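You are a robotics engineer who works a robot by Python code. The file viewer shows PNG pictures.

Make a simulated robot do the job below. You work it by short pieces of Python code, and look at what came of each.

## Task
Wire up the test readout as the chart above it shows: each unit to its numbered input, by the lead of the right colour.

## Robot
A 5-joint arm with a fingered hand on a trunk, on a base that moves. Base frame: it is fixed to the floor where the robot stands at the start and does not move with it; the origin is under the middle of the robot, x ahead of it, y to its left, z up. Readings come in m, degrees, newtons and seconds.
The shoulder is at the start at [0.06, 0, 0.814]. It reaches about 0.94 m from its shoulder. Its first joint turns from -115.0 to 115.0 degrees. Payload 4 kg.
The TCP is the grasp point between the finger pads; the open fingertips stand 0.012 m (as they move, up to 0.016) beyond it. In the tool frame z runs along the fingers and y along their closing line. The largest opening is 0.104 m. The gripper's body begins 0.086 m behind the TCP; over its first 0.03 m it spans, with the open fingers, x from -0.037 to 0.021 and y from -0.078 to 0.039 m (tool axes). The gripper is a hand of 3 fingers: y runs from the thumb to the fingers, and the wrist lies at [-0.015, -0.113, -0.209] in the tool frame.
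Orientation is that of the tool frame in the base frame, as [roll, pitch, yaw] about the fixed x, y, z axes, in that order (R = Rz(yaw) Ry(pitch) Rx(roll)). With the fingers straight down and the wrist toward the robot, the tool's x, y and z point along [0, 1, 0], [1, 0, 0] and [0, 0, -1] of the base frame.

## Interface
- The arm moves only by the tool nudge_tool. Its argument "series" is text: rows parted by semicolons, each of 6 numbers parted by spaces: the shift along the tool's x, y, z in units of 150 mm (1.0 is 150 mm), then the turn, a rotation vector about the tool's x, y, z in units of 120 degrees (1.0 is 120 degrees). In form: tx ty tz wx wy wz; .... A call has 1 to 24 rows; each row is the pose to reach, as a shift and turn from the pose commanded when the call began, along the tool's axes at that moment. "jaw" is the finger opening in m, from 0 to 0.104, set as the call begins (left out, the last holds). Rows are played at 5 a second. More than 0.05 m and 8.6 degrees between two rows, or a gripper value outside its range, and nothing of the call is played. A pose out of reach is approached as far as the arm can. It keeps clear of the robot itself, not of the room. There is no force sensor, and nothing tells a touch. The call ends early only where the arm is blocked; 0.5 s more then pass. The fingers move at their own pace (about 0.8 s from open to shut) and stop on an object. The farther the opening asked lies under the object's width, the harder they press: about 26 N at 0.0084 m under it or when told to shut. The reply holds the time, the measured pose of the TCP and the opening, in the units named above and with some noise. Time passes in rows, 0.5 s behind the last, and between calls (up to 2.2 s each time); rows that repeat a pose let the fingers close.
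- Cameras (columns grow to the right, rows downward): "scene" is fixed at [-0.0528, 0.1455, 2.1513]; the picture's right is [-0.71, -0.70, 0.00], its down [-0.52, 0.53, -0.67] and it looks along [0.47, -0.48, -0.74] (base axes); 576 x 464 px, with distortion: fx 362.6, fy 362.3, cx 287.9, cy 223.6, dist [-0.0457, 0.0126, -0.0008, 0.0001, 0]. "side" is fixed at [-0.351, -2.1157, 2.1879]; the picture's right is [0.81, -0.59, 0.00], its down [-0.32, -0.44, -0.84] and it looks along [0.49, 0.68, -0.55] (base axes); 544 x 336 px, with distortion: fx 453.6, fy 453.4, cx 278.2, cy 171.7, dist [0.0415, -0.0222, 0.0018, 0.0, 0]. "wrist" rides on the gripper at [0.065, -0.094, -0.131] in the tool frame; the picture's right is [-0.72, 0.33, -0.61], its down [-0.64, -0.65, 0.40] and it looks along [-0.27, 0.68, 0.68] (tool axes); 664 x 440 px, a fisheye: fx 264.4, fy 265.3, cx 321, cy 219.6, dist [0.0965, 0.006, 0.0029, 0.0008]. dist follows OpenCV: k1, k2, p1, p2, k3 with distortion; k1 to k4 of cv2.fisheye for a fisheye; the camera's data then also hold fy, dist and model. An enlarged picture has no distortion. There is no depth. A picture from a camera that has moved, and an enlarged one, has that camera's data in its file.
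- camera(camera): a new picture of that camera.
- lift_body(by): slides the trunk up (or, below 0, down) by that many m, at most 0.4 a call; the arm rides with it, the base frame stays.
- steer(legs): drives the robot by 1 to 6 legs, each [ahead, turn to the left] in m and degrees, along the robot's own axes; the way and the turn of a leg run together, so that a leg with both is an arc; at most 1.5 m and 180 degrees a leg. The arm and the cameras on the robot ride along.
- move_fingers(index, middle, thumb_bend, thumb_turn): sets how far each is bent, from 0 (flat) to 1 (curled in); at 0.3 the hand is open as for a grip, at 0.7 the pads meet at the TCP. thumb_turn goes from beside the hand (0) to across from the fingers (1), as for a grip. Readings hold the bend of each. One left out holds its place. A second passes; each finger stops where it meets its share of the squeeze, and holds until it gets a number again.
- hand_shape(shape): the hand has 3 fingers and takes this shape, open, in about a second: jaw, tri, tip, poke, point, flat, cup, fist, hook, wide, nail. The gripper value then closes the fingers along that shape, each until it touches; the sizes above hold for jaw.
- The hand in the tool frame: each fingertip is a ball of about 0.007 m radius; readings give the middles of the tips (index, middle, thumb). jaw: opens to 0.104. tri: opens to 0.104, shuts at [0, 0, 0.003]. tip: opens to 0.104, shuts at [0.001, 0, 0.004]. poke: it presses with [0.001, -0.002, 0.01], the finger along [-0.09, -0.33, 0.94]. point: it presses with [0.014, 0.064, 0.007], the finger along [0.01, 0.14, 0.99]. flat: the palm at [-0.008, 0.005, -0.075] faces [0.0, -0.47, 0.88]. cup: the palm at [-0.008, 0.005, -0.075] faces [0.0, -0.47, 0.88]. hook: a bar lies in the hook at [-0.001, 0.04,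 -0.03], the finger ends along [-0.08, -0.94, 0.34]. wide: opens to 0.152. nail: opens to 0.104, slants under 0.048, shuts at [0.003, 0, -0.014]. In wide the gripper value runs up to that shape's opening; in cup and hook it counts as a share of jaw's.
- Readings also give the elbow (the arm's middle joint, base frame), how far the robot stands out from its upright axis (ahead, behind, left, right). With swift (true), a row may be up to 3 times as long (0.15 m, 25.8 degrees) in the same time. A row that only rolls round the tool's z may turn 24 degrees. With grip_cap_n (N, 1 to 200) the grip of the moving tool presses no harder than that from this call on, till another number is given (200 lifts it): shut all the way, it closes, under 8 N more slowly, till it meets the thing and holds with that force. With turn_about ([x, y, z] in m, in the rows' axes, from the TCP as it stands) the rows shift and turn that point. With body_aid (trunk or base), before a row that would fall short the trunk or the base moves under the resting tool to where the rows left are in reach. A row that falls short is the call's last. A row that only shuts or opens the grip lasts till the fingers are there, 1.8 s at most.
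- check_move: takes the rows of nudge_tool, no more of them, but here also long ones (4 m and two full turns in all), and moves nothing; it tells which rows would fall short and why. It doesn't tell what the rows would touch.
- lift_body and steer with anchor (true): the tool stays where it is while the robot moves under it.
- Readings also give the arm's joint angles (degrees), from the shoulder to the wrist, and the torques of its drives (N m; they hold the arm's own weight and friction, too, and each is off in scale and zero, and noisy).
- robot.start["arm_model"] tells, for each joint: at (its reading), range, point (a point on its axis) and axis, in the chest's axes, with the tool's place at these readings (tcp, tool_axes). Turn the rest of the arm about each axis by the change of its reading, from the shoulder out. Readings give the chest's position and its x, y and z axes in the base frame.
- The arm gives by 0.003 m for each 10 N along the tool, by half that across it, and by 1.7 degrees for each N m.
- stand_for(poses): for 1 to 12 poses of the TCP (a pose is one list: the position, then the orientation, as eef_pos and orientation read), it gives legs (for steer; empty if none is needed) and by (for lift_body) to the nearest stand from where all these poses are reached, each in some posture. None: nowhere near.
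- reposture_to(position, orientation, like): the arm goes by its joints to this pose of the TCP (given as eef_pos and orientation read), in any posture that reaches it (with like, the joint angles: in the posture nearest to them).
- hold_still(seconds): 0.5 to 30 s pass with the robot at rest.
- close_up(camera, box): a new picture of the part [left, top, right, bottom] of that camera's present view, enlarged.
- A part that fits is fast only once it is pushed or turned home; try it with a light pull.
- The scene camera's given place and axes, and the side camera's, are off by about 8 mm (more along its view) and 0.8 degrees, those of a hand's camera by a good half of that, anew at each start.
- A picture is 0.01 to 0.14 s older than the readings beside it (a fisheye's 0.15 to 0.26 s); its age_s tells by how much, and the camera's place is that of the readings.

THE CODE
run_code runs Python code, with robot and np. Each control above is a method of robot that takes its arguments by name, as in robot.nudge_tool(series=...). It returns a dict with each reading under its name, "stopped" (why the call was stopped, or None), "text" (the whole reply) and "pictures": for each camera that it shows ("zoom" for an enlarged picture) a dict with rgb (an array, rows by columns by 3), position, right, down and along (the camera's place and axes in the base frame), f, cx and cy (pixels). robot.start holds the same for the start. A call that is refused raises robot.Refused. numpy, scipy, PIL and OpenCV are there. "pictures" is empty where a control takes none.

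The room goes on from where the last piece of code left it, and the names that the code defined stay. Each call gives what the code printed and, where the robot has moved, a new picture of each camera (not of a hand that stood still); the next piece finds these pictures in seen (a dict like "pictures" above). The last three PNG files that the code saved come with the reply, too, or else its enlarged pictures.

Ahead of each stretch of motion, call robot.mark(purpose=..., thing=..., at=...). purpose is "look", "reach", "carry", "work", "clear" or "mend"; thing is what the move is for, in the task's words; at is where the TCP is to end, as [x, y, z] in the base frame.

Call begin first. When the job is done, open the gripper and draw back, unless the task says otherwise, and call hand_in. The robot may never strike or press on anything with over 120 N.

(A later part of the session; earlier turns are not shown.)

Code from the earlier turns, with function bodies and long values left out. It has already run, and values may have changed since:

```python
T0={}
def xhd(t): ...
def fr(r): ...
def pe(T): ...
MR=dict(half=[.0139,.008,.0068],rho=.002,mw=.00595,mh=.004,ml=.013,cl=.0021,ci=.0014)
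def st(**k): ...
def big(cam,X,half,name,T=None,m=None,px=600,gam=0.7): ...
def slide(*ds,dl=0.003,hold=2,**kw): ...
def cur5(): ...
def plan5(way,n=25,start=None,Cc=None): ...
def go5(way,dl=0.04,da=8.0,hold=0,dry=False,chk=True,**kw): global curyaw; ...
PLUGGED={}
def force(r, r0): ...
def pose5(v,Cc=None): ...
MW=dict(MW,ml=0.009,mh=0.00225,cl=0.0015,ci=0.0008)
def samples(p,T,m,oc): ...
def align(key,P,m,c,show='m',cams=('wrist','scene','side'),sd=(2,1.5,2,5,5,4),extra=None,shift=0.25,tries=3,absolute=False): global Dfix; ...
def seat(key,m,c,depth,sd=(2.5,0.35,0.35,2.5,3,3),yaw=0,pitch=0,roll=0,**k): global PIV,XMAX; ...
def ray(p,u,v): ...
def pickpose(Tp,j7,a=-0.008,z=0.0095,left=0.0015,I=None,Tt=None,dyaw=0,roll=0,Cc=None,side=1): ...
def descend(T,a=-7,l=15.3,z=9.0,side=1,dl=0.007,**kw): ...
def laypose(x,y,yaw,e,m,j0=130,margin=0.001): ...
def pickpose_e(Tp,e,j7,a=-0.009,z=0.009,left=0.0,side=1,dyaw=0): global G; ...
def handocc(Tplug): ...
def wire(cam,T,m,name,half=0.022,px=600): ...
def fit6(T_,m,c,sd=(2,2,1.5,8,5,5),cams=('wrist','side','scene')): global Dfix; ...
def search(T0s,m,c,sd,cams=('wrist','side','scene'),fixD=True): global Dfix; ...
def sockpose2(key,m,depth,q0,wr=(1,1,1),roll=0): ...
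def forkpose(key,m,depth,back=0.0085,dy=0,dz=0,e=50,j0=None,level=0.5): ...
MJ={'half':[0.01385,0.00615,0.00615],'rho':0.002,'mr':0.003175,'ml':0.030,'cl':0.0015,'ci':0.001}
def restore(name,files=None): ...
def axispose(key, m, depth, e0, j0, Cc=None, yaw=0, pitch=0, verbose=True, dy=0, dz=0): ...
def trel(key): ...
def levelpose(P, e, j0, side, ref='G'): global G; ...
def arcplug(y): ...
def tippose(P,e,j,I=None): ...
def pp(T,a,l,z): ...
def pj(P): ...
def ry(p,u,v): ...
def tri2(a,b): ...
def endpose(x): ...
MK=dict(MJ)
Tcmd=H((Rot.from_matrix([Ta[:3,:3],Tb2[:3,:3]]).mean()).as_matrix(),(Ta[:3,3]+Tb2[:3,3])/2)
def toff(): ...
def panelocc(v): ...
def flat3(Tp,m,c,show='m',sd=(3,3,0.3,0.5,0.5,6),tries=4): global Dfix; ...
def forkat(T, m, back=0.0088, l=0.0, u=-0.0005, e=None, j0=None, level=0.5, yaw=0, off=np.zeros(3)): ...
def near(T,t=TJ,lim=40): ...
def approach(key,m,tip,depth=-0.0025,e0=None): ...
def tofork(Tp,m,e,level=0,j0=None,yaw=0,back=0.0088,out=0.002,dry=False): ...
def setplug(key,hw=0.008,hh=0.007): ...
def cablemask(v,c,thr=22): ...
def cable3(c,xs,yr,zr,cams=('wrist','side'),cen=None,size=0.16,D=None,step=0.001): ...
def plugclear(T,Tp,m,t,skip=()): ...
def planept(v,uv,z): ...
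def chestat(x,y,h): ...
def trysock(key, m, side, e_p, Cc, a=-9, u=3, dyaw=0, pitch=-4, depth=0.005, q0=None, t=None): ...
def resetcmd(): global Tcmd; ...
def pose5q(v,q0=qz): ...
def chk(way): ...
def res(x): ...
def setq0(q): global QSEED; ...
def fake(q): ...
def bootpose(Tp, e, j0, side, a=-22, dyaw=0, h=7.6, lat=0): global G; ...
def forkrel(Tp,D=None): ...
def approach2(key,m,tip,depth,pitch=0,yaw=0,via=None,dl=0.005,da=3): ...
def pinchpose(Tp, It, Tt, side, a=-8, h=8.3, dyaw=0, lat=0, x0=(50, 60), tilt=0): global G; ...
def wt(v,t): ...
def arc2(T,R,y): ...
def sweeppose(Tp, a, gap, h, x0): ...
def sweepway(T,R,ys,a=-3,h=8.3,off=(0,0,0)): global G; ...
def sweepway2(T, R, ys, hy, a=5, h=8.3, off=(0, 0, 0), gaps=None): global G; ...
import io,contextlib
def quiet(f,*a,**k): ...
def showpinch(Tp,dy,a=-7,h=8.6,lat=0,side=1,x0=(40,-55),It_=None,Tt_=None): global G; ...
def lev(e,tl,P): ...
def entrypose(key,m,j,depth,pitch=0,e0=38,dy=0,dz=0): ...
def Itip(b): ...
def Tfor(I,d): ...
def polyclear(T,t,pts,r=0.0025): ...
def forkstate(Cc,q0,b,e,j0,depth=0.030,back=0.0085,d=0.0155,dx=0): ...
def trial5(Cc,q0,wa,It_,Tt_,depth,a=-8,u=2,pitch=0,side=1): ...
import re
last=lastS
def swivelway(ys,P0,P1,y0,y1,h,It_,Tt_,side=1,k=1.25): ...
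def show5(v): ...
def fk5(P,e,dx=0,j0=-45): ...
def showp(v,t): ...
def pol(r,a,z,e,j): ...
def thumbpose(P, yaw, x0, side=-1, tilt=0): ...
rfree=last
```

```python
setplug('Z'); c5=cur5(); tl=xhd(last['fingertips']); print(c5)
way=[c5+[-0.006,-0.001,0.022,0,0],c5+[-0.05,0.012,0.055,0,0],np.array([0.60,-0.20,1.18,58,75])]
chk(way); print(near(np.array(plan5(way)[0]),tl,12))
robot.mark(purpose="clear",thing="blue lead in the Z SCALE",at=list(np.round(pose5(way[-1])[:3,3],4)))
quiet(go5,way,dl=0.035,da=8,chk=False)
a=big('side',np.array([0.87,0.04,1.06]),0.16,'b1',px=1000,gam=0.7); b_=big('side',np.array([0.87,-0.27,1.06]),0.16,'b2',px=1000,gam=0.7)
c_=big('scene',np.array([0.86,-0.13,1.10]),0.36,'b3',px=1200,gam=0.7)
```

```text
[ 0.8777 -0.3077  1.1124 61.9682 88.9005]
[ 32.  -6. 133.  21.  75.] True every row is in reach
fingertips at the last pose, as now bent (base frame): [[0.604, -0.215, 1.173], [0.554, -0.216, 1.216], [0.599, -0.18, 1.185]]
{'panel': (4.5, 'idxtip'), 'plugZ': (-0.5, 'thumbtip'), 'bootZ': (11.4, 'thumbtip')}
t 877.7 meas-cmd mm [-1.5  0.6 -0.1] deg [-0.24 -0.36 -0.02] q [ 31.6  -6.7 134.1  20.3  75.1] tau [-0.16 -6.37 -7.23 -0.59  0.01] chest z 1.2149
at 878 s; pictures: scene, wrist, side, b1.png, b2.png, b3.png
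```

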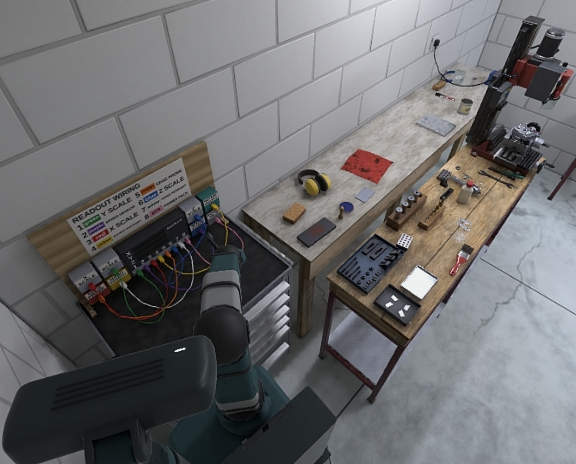

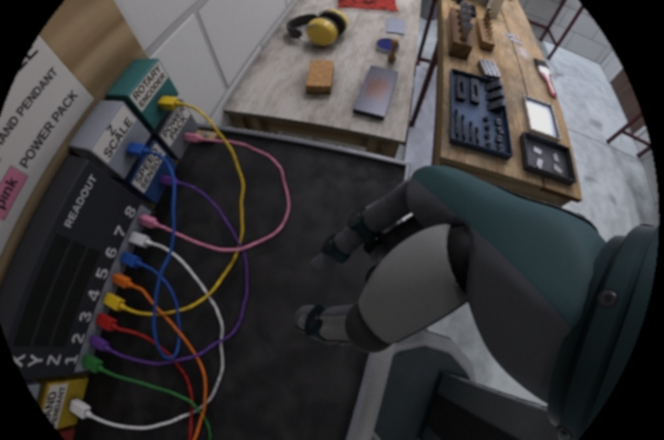

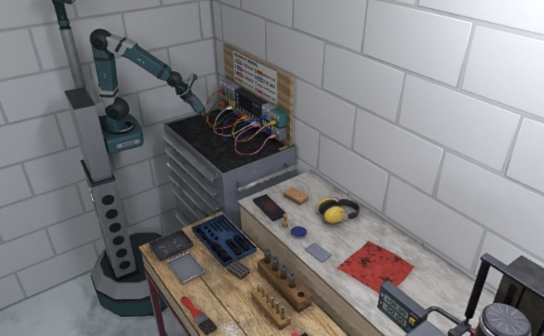

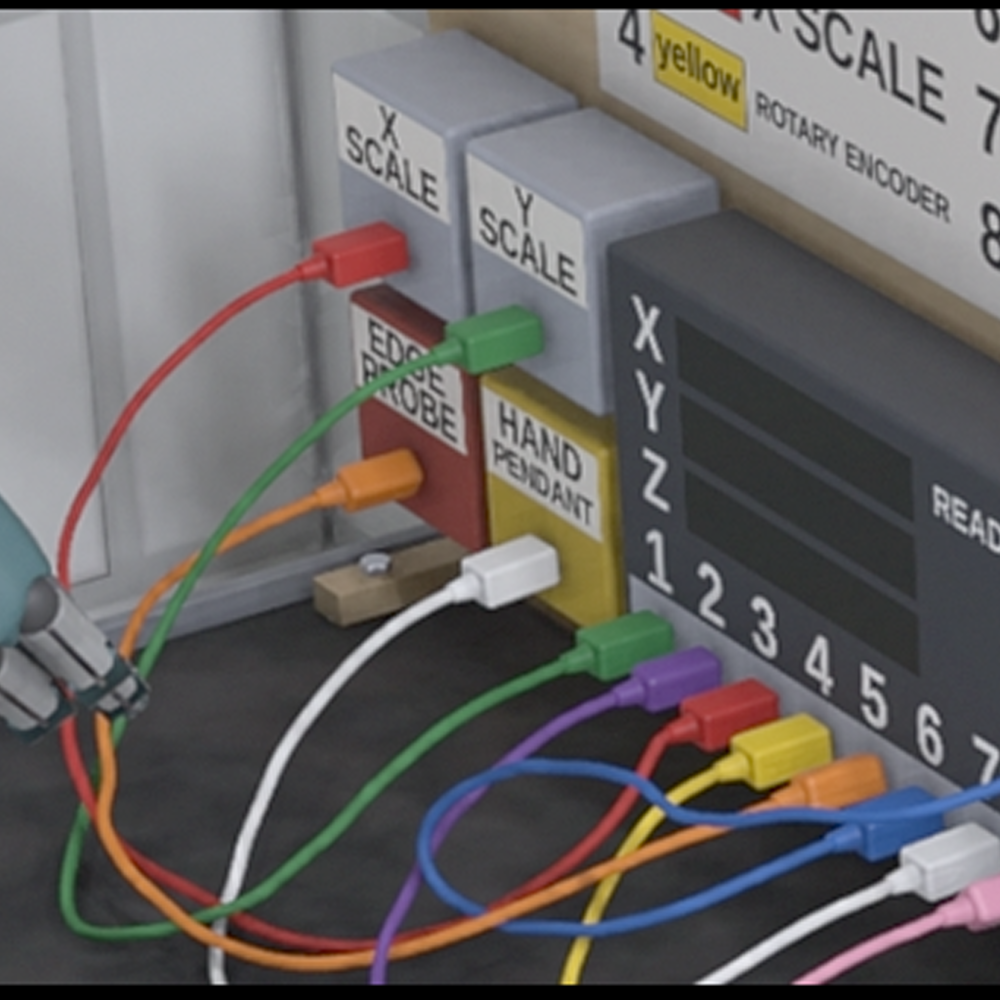

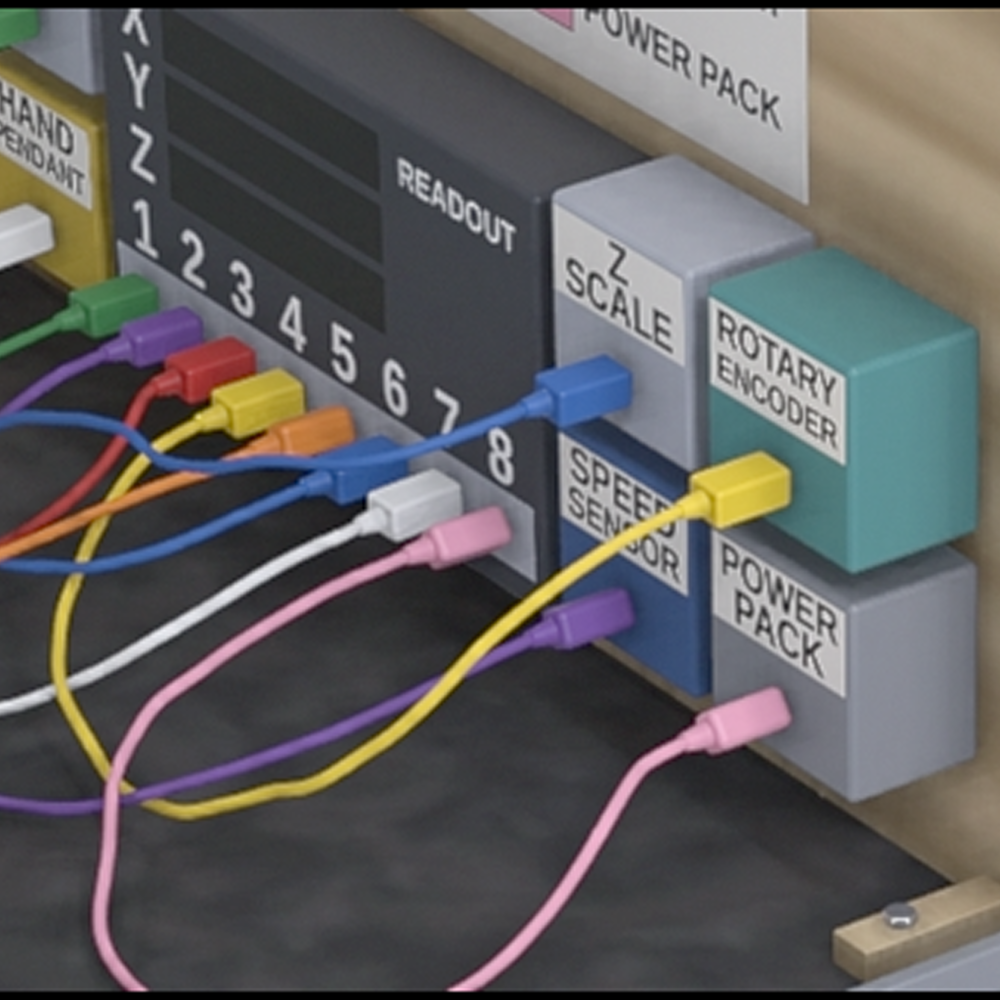

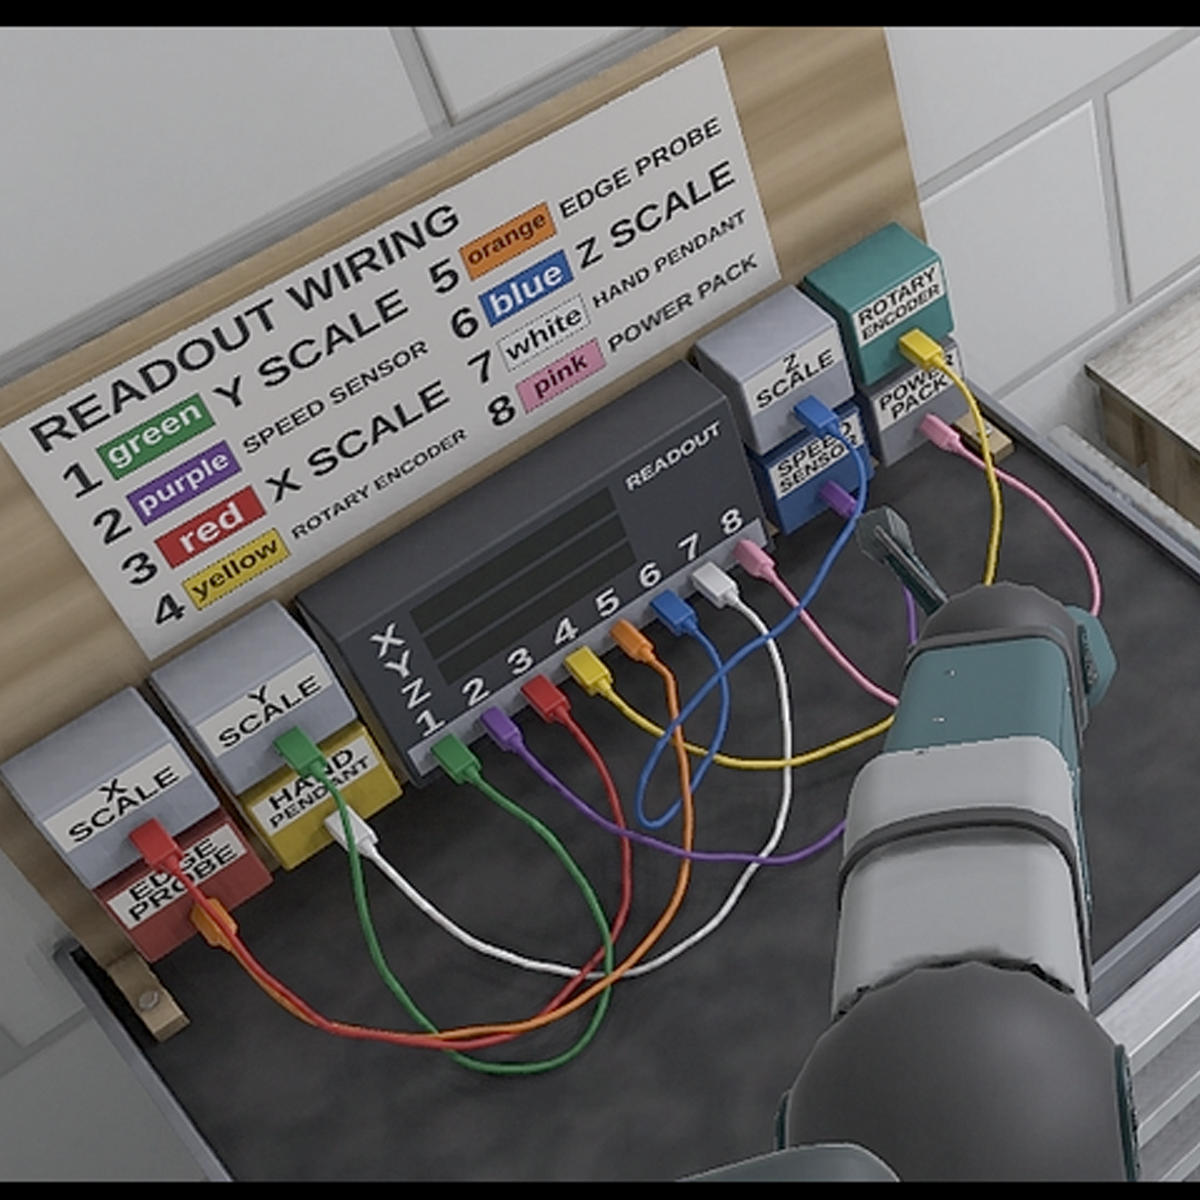

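```python
MM={'g':MR,'r':MR,'y':MR,'b':MR,'w':MW,'k':MK,'p':MJ,'o':MJ}
res_={}
for key in ['1','2','3','4','5','6','7','8','X','Y','Z','EDGE','HAND','ROT','SPEED','POWER']:
    c=PLUGGED[key]; m=MM[c]; best=None
    for roll in ([0] if m in (MR,MW) else [-30,0,30]):
        b=io.StringIO()
        with contextlib.redirect_stdout(b):
            try: T,tip,_=seat(key,m,c,m['ml']-0.0005,roll=roll,sd=(2.5,0.4,0.4,3,3,3 if m in (MR,MW) else 15),cams=('side','scene'),tries=2,show=None)
            except Exception as ex: print(ex); continue
        s=re.search(r'score (\d+)/(\d+)',b.getvalue()); sc=int(s.group(1))/int(s.group(2))
        if best is None or sc>best[0]: best=(sc,T,tip)
    res_[key]=best
    print(key,c,'short of flush mm %.1f'%((m['ml']-best[2][0])*1000),'yz',np.round(best[2][1:]*1000,1),'ypr',pe(best[1])[3:],'score %.2f'%best[0])
```

```text
1 g short of flush mm -0.2 yz [ 0.1 -0.1] ypr [ 1.3 -0.3 -0.7] score 0.29
2 p short of flush mm 0.1 yz [0.2 0.1] ypr [ 0.6 -0.3  5.2] score 0.28
3 r short of flush mm -0.2 yz [-0.  0.] ypr [ 0.5 -0.7  0.3] score 0.45
4 y short of flush mm 0.3 yz [-0.1  0.3] ypr [-1.2 -2.7 -0. ] score 0.46
5 o short of flush mm -0.2 yz [-0.3  0.4] ypr [ -0.3  -1.1 -27.2] score 0.45
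6 b short of flush mm 0.5 yz [0.2 0.1] ypr [ 1.2 -0.6 -0.6] score 0.39
7 w short of flush mm 0.4 yz [0.2 0.4] ypr [ 2.5 -2.2  2.3] score 0.42
8 k short of flush mm 0.1 yz [-0.2 -0.1] ypr [-1.4 -0.2 35.9] score 0.36
X r short of flush mm -0.3 yz [-0.1 -0.1] ypr [ 0.2 -1.2 -1.4] score 0.46
Y g short of flush mm -0.2 yz [-0.  -0.1] ypr [ 0.9 -0.6 -1.6] score 0.30
Z b short of flush mm -0.1 yz [-0.1 -0.2] ypr [0.1 0.9 1. ] score 0.38
EDGE o short of flush mm 0.4 yz [0.2 0. ] ypr [ 0.5  0.2 33.5] score 0.41
HAND w short of flush mm 0.1 yz [0.3 0.2] ypr [ 2.4 -3.   1.7] score 0.51
ROT y short of flush mm -0.1 yz [-0.1  0. ] ypr [ 0.6 -0.4  0.9] score 0.56
SPEED p short of flush mm -0.0 yz [-0.2  0.3] ypr [  0.2  -1.  -27.8] score 0.25
POWER k short of flush mm -0.2 yz [-0.2  0.3] ypr [  1.1  -1.8 -32.5] score 0.34
at 878 s; pictures: 12738_zoom.png, 12740_zoom.png, 12742_zoom.png
```

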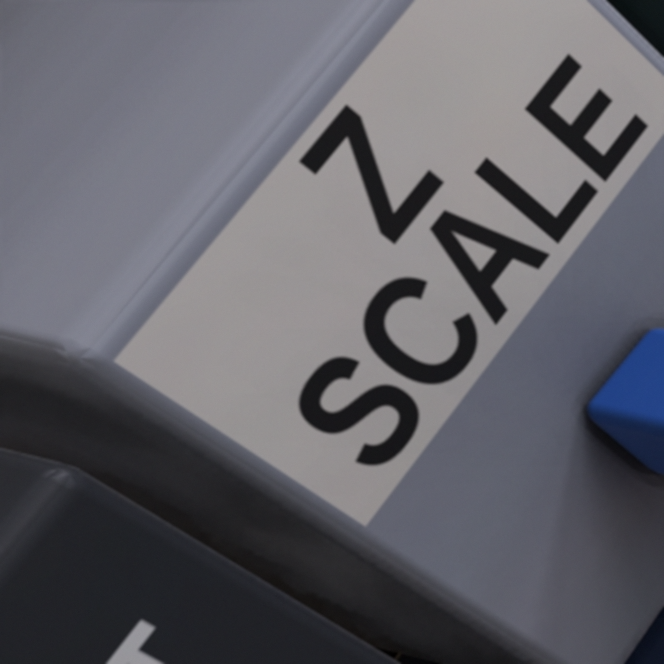

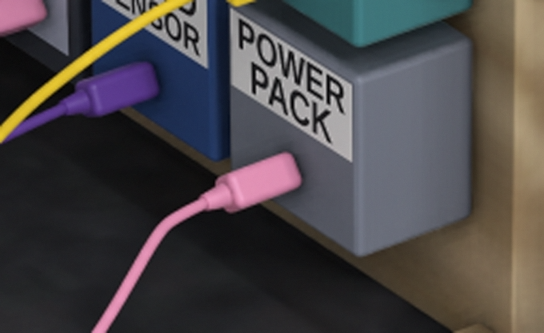

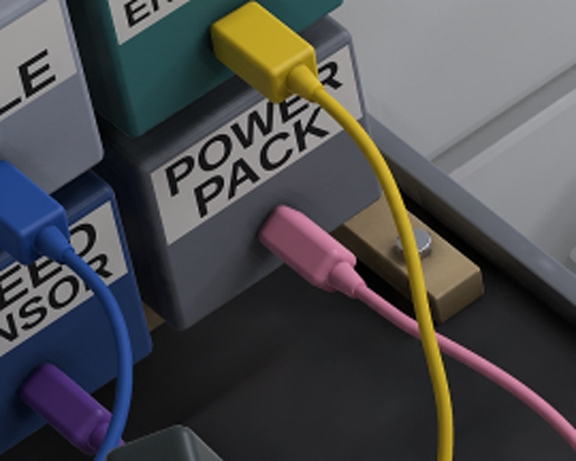

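```python
robot.mark(purpose="clear", thing="hand clear of the test readout", at=[0.60,-0.20,1.18])
r = robot.hand_shape(shape='jaw')
print(r['text'])
from PIL import Image
for cam in ['scene','side']:
    p = robot.camera(camera=cam)['pictures'][cam]
    im = Image.fromarray(np.asarray(p['rgb']).astype('uint8'))
    im = im.resize((im.width*2, im.height*2), Image.LANCZOS)
    im.save(f'/tmp/final_{cam}.png')
```

```text
time_s: 878.6
eef_pos: [0.5952, -0.2103, 1.1741]
orientation: [-152.2, -31.0, -20.0]
finger_gap: 0.0969
shape: jaw
bend: [0.32, 0.32, 0.34, 0.97]
fingertips: [[0.0069, 0.0557, 0.0043], [-0.0111, 0.057, 0.0036], [0.0011, -0.0575, 0.0017]]
joint angles: [31.6, -6.6, 0.0, 134.0, 0.0, 20.4, 75.2]
joint torques: [-0.46, -6.61, -0.49, -7.17, -0.01, -0.66, 0.03]
elbow: [0.2238, 0.0249, 1.5592]
trunk travel left (down, up): [-0.727, 0.263]
robot x, y, heading: [0.1709, 0.0321, -5.6]
stands out: [0.467, 0.286, 0.326, 0.326]
chest position: [0.1678, 0.0295, 1.2149]
chest axes: [[0.9952, -0.0984, 0.0], [0.0984, 0.9952, 0.0], [0.0, 0.0, 1.0]]
at 879 s; pictures: scene, wrist, side, final_scene.png, final_side.png
```

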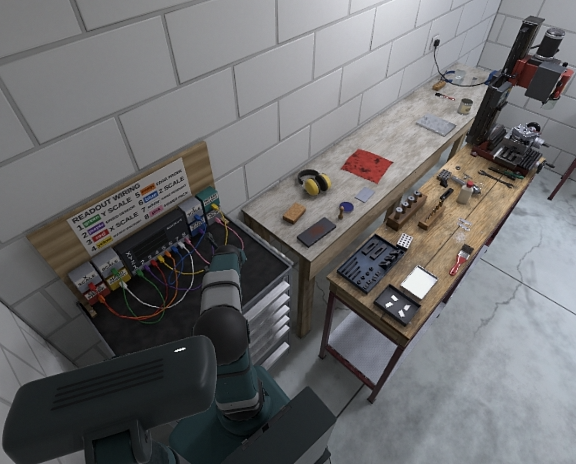

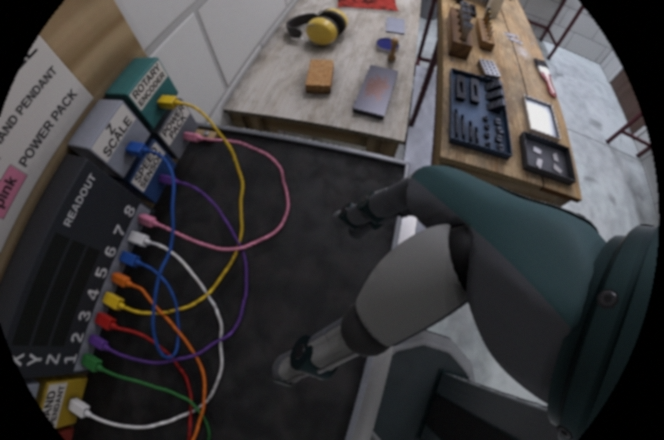

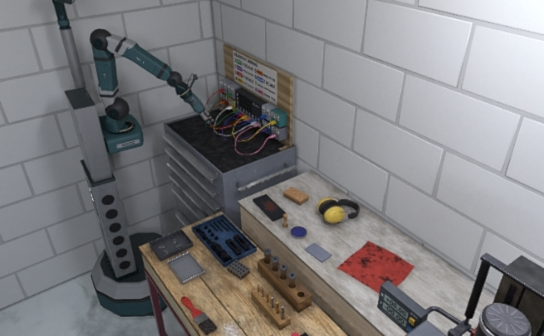

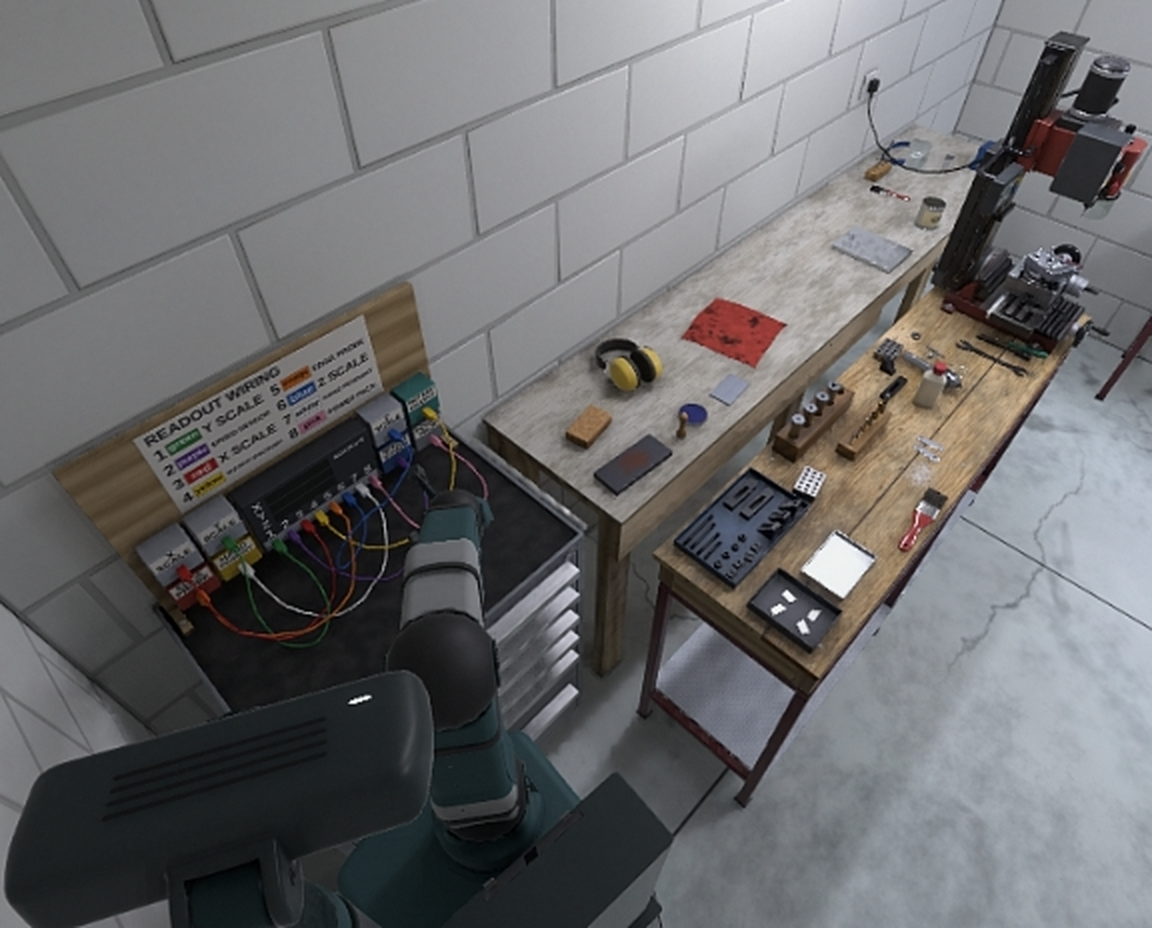

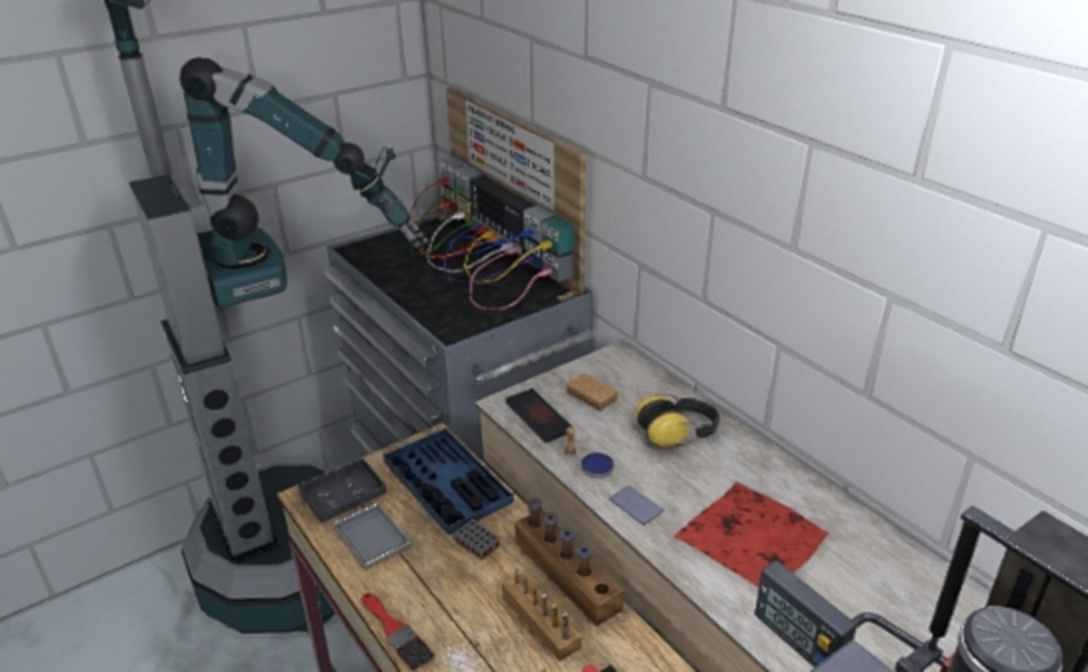

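Request:
hand_in()

```text
Handed in.
```

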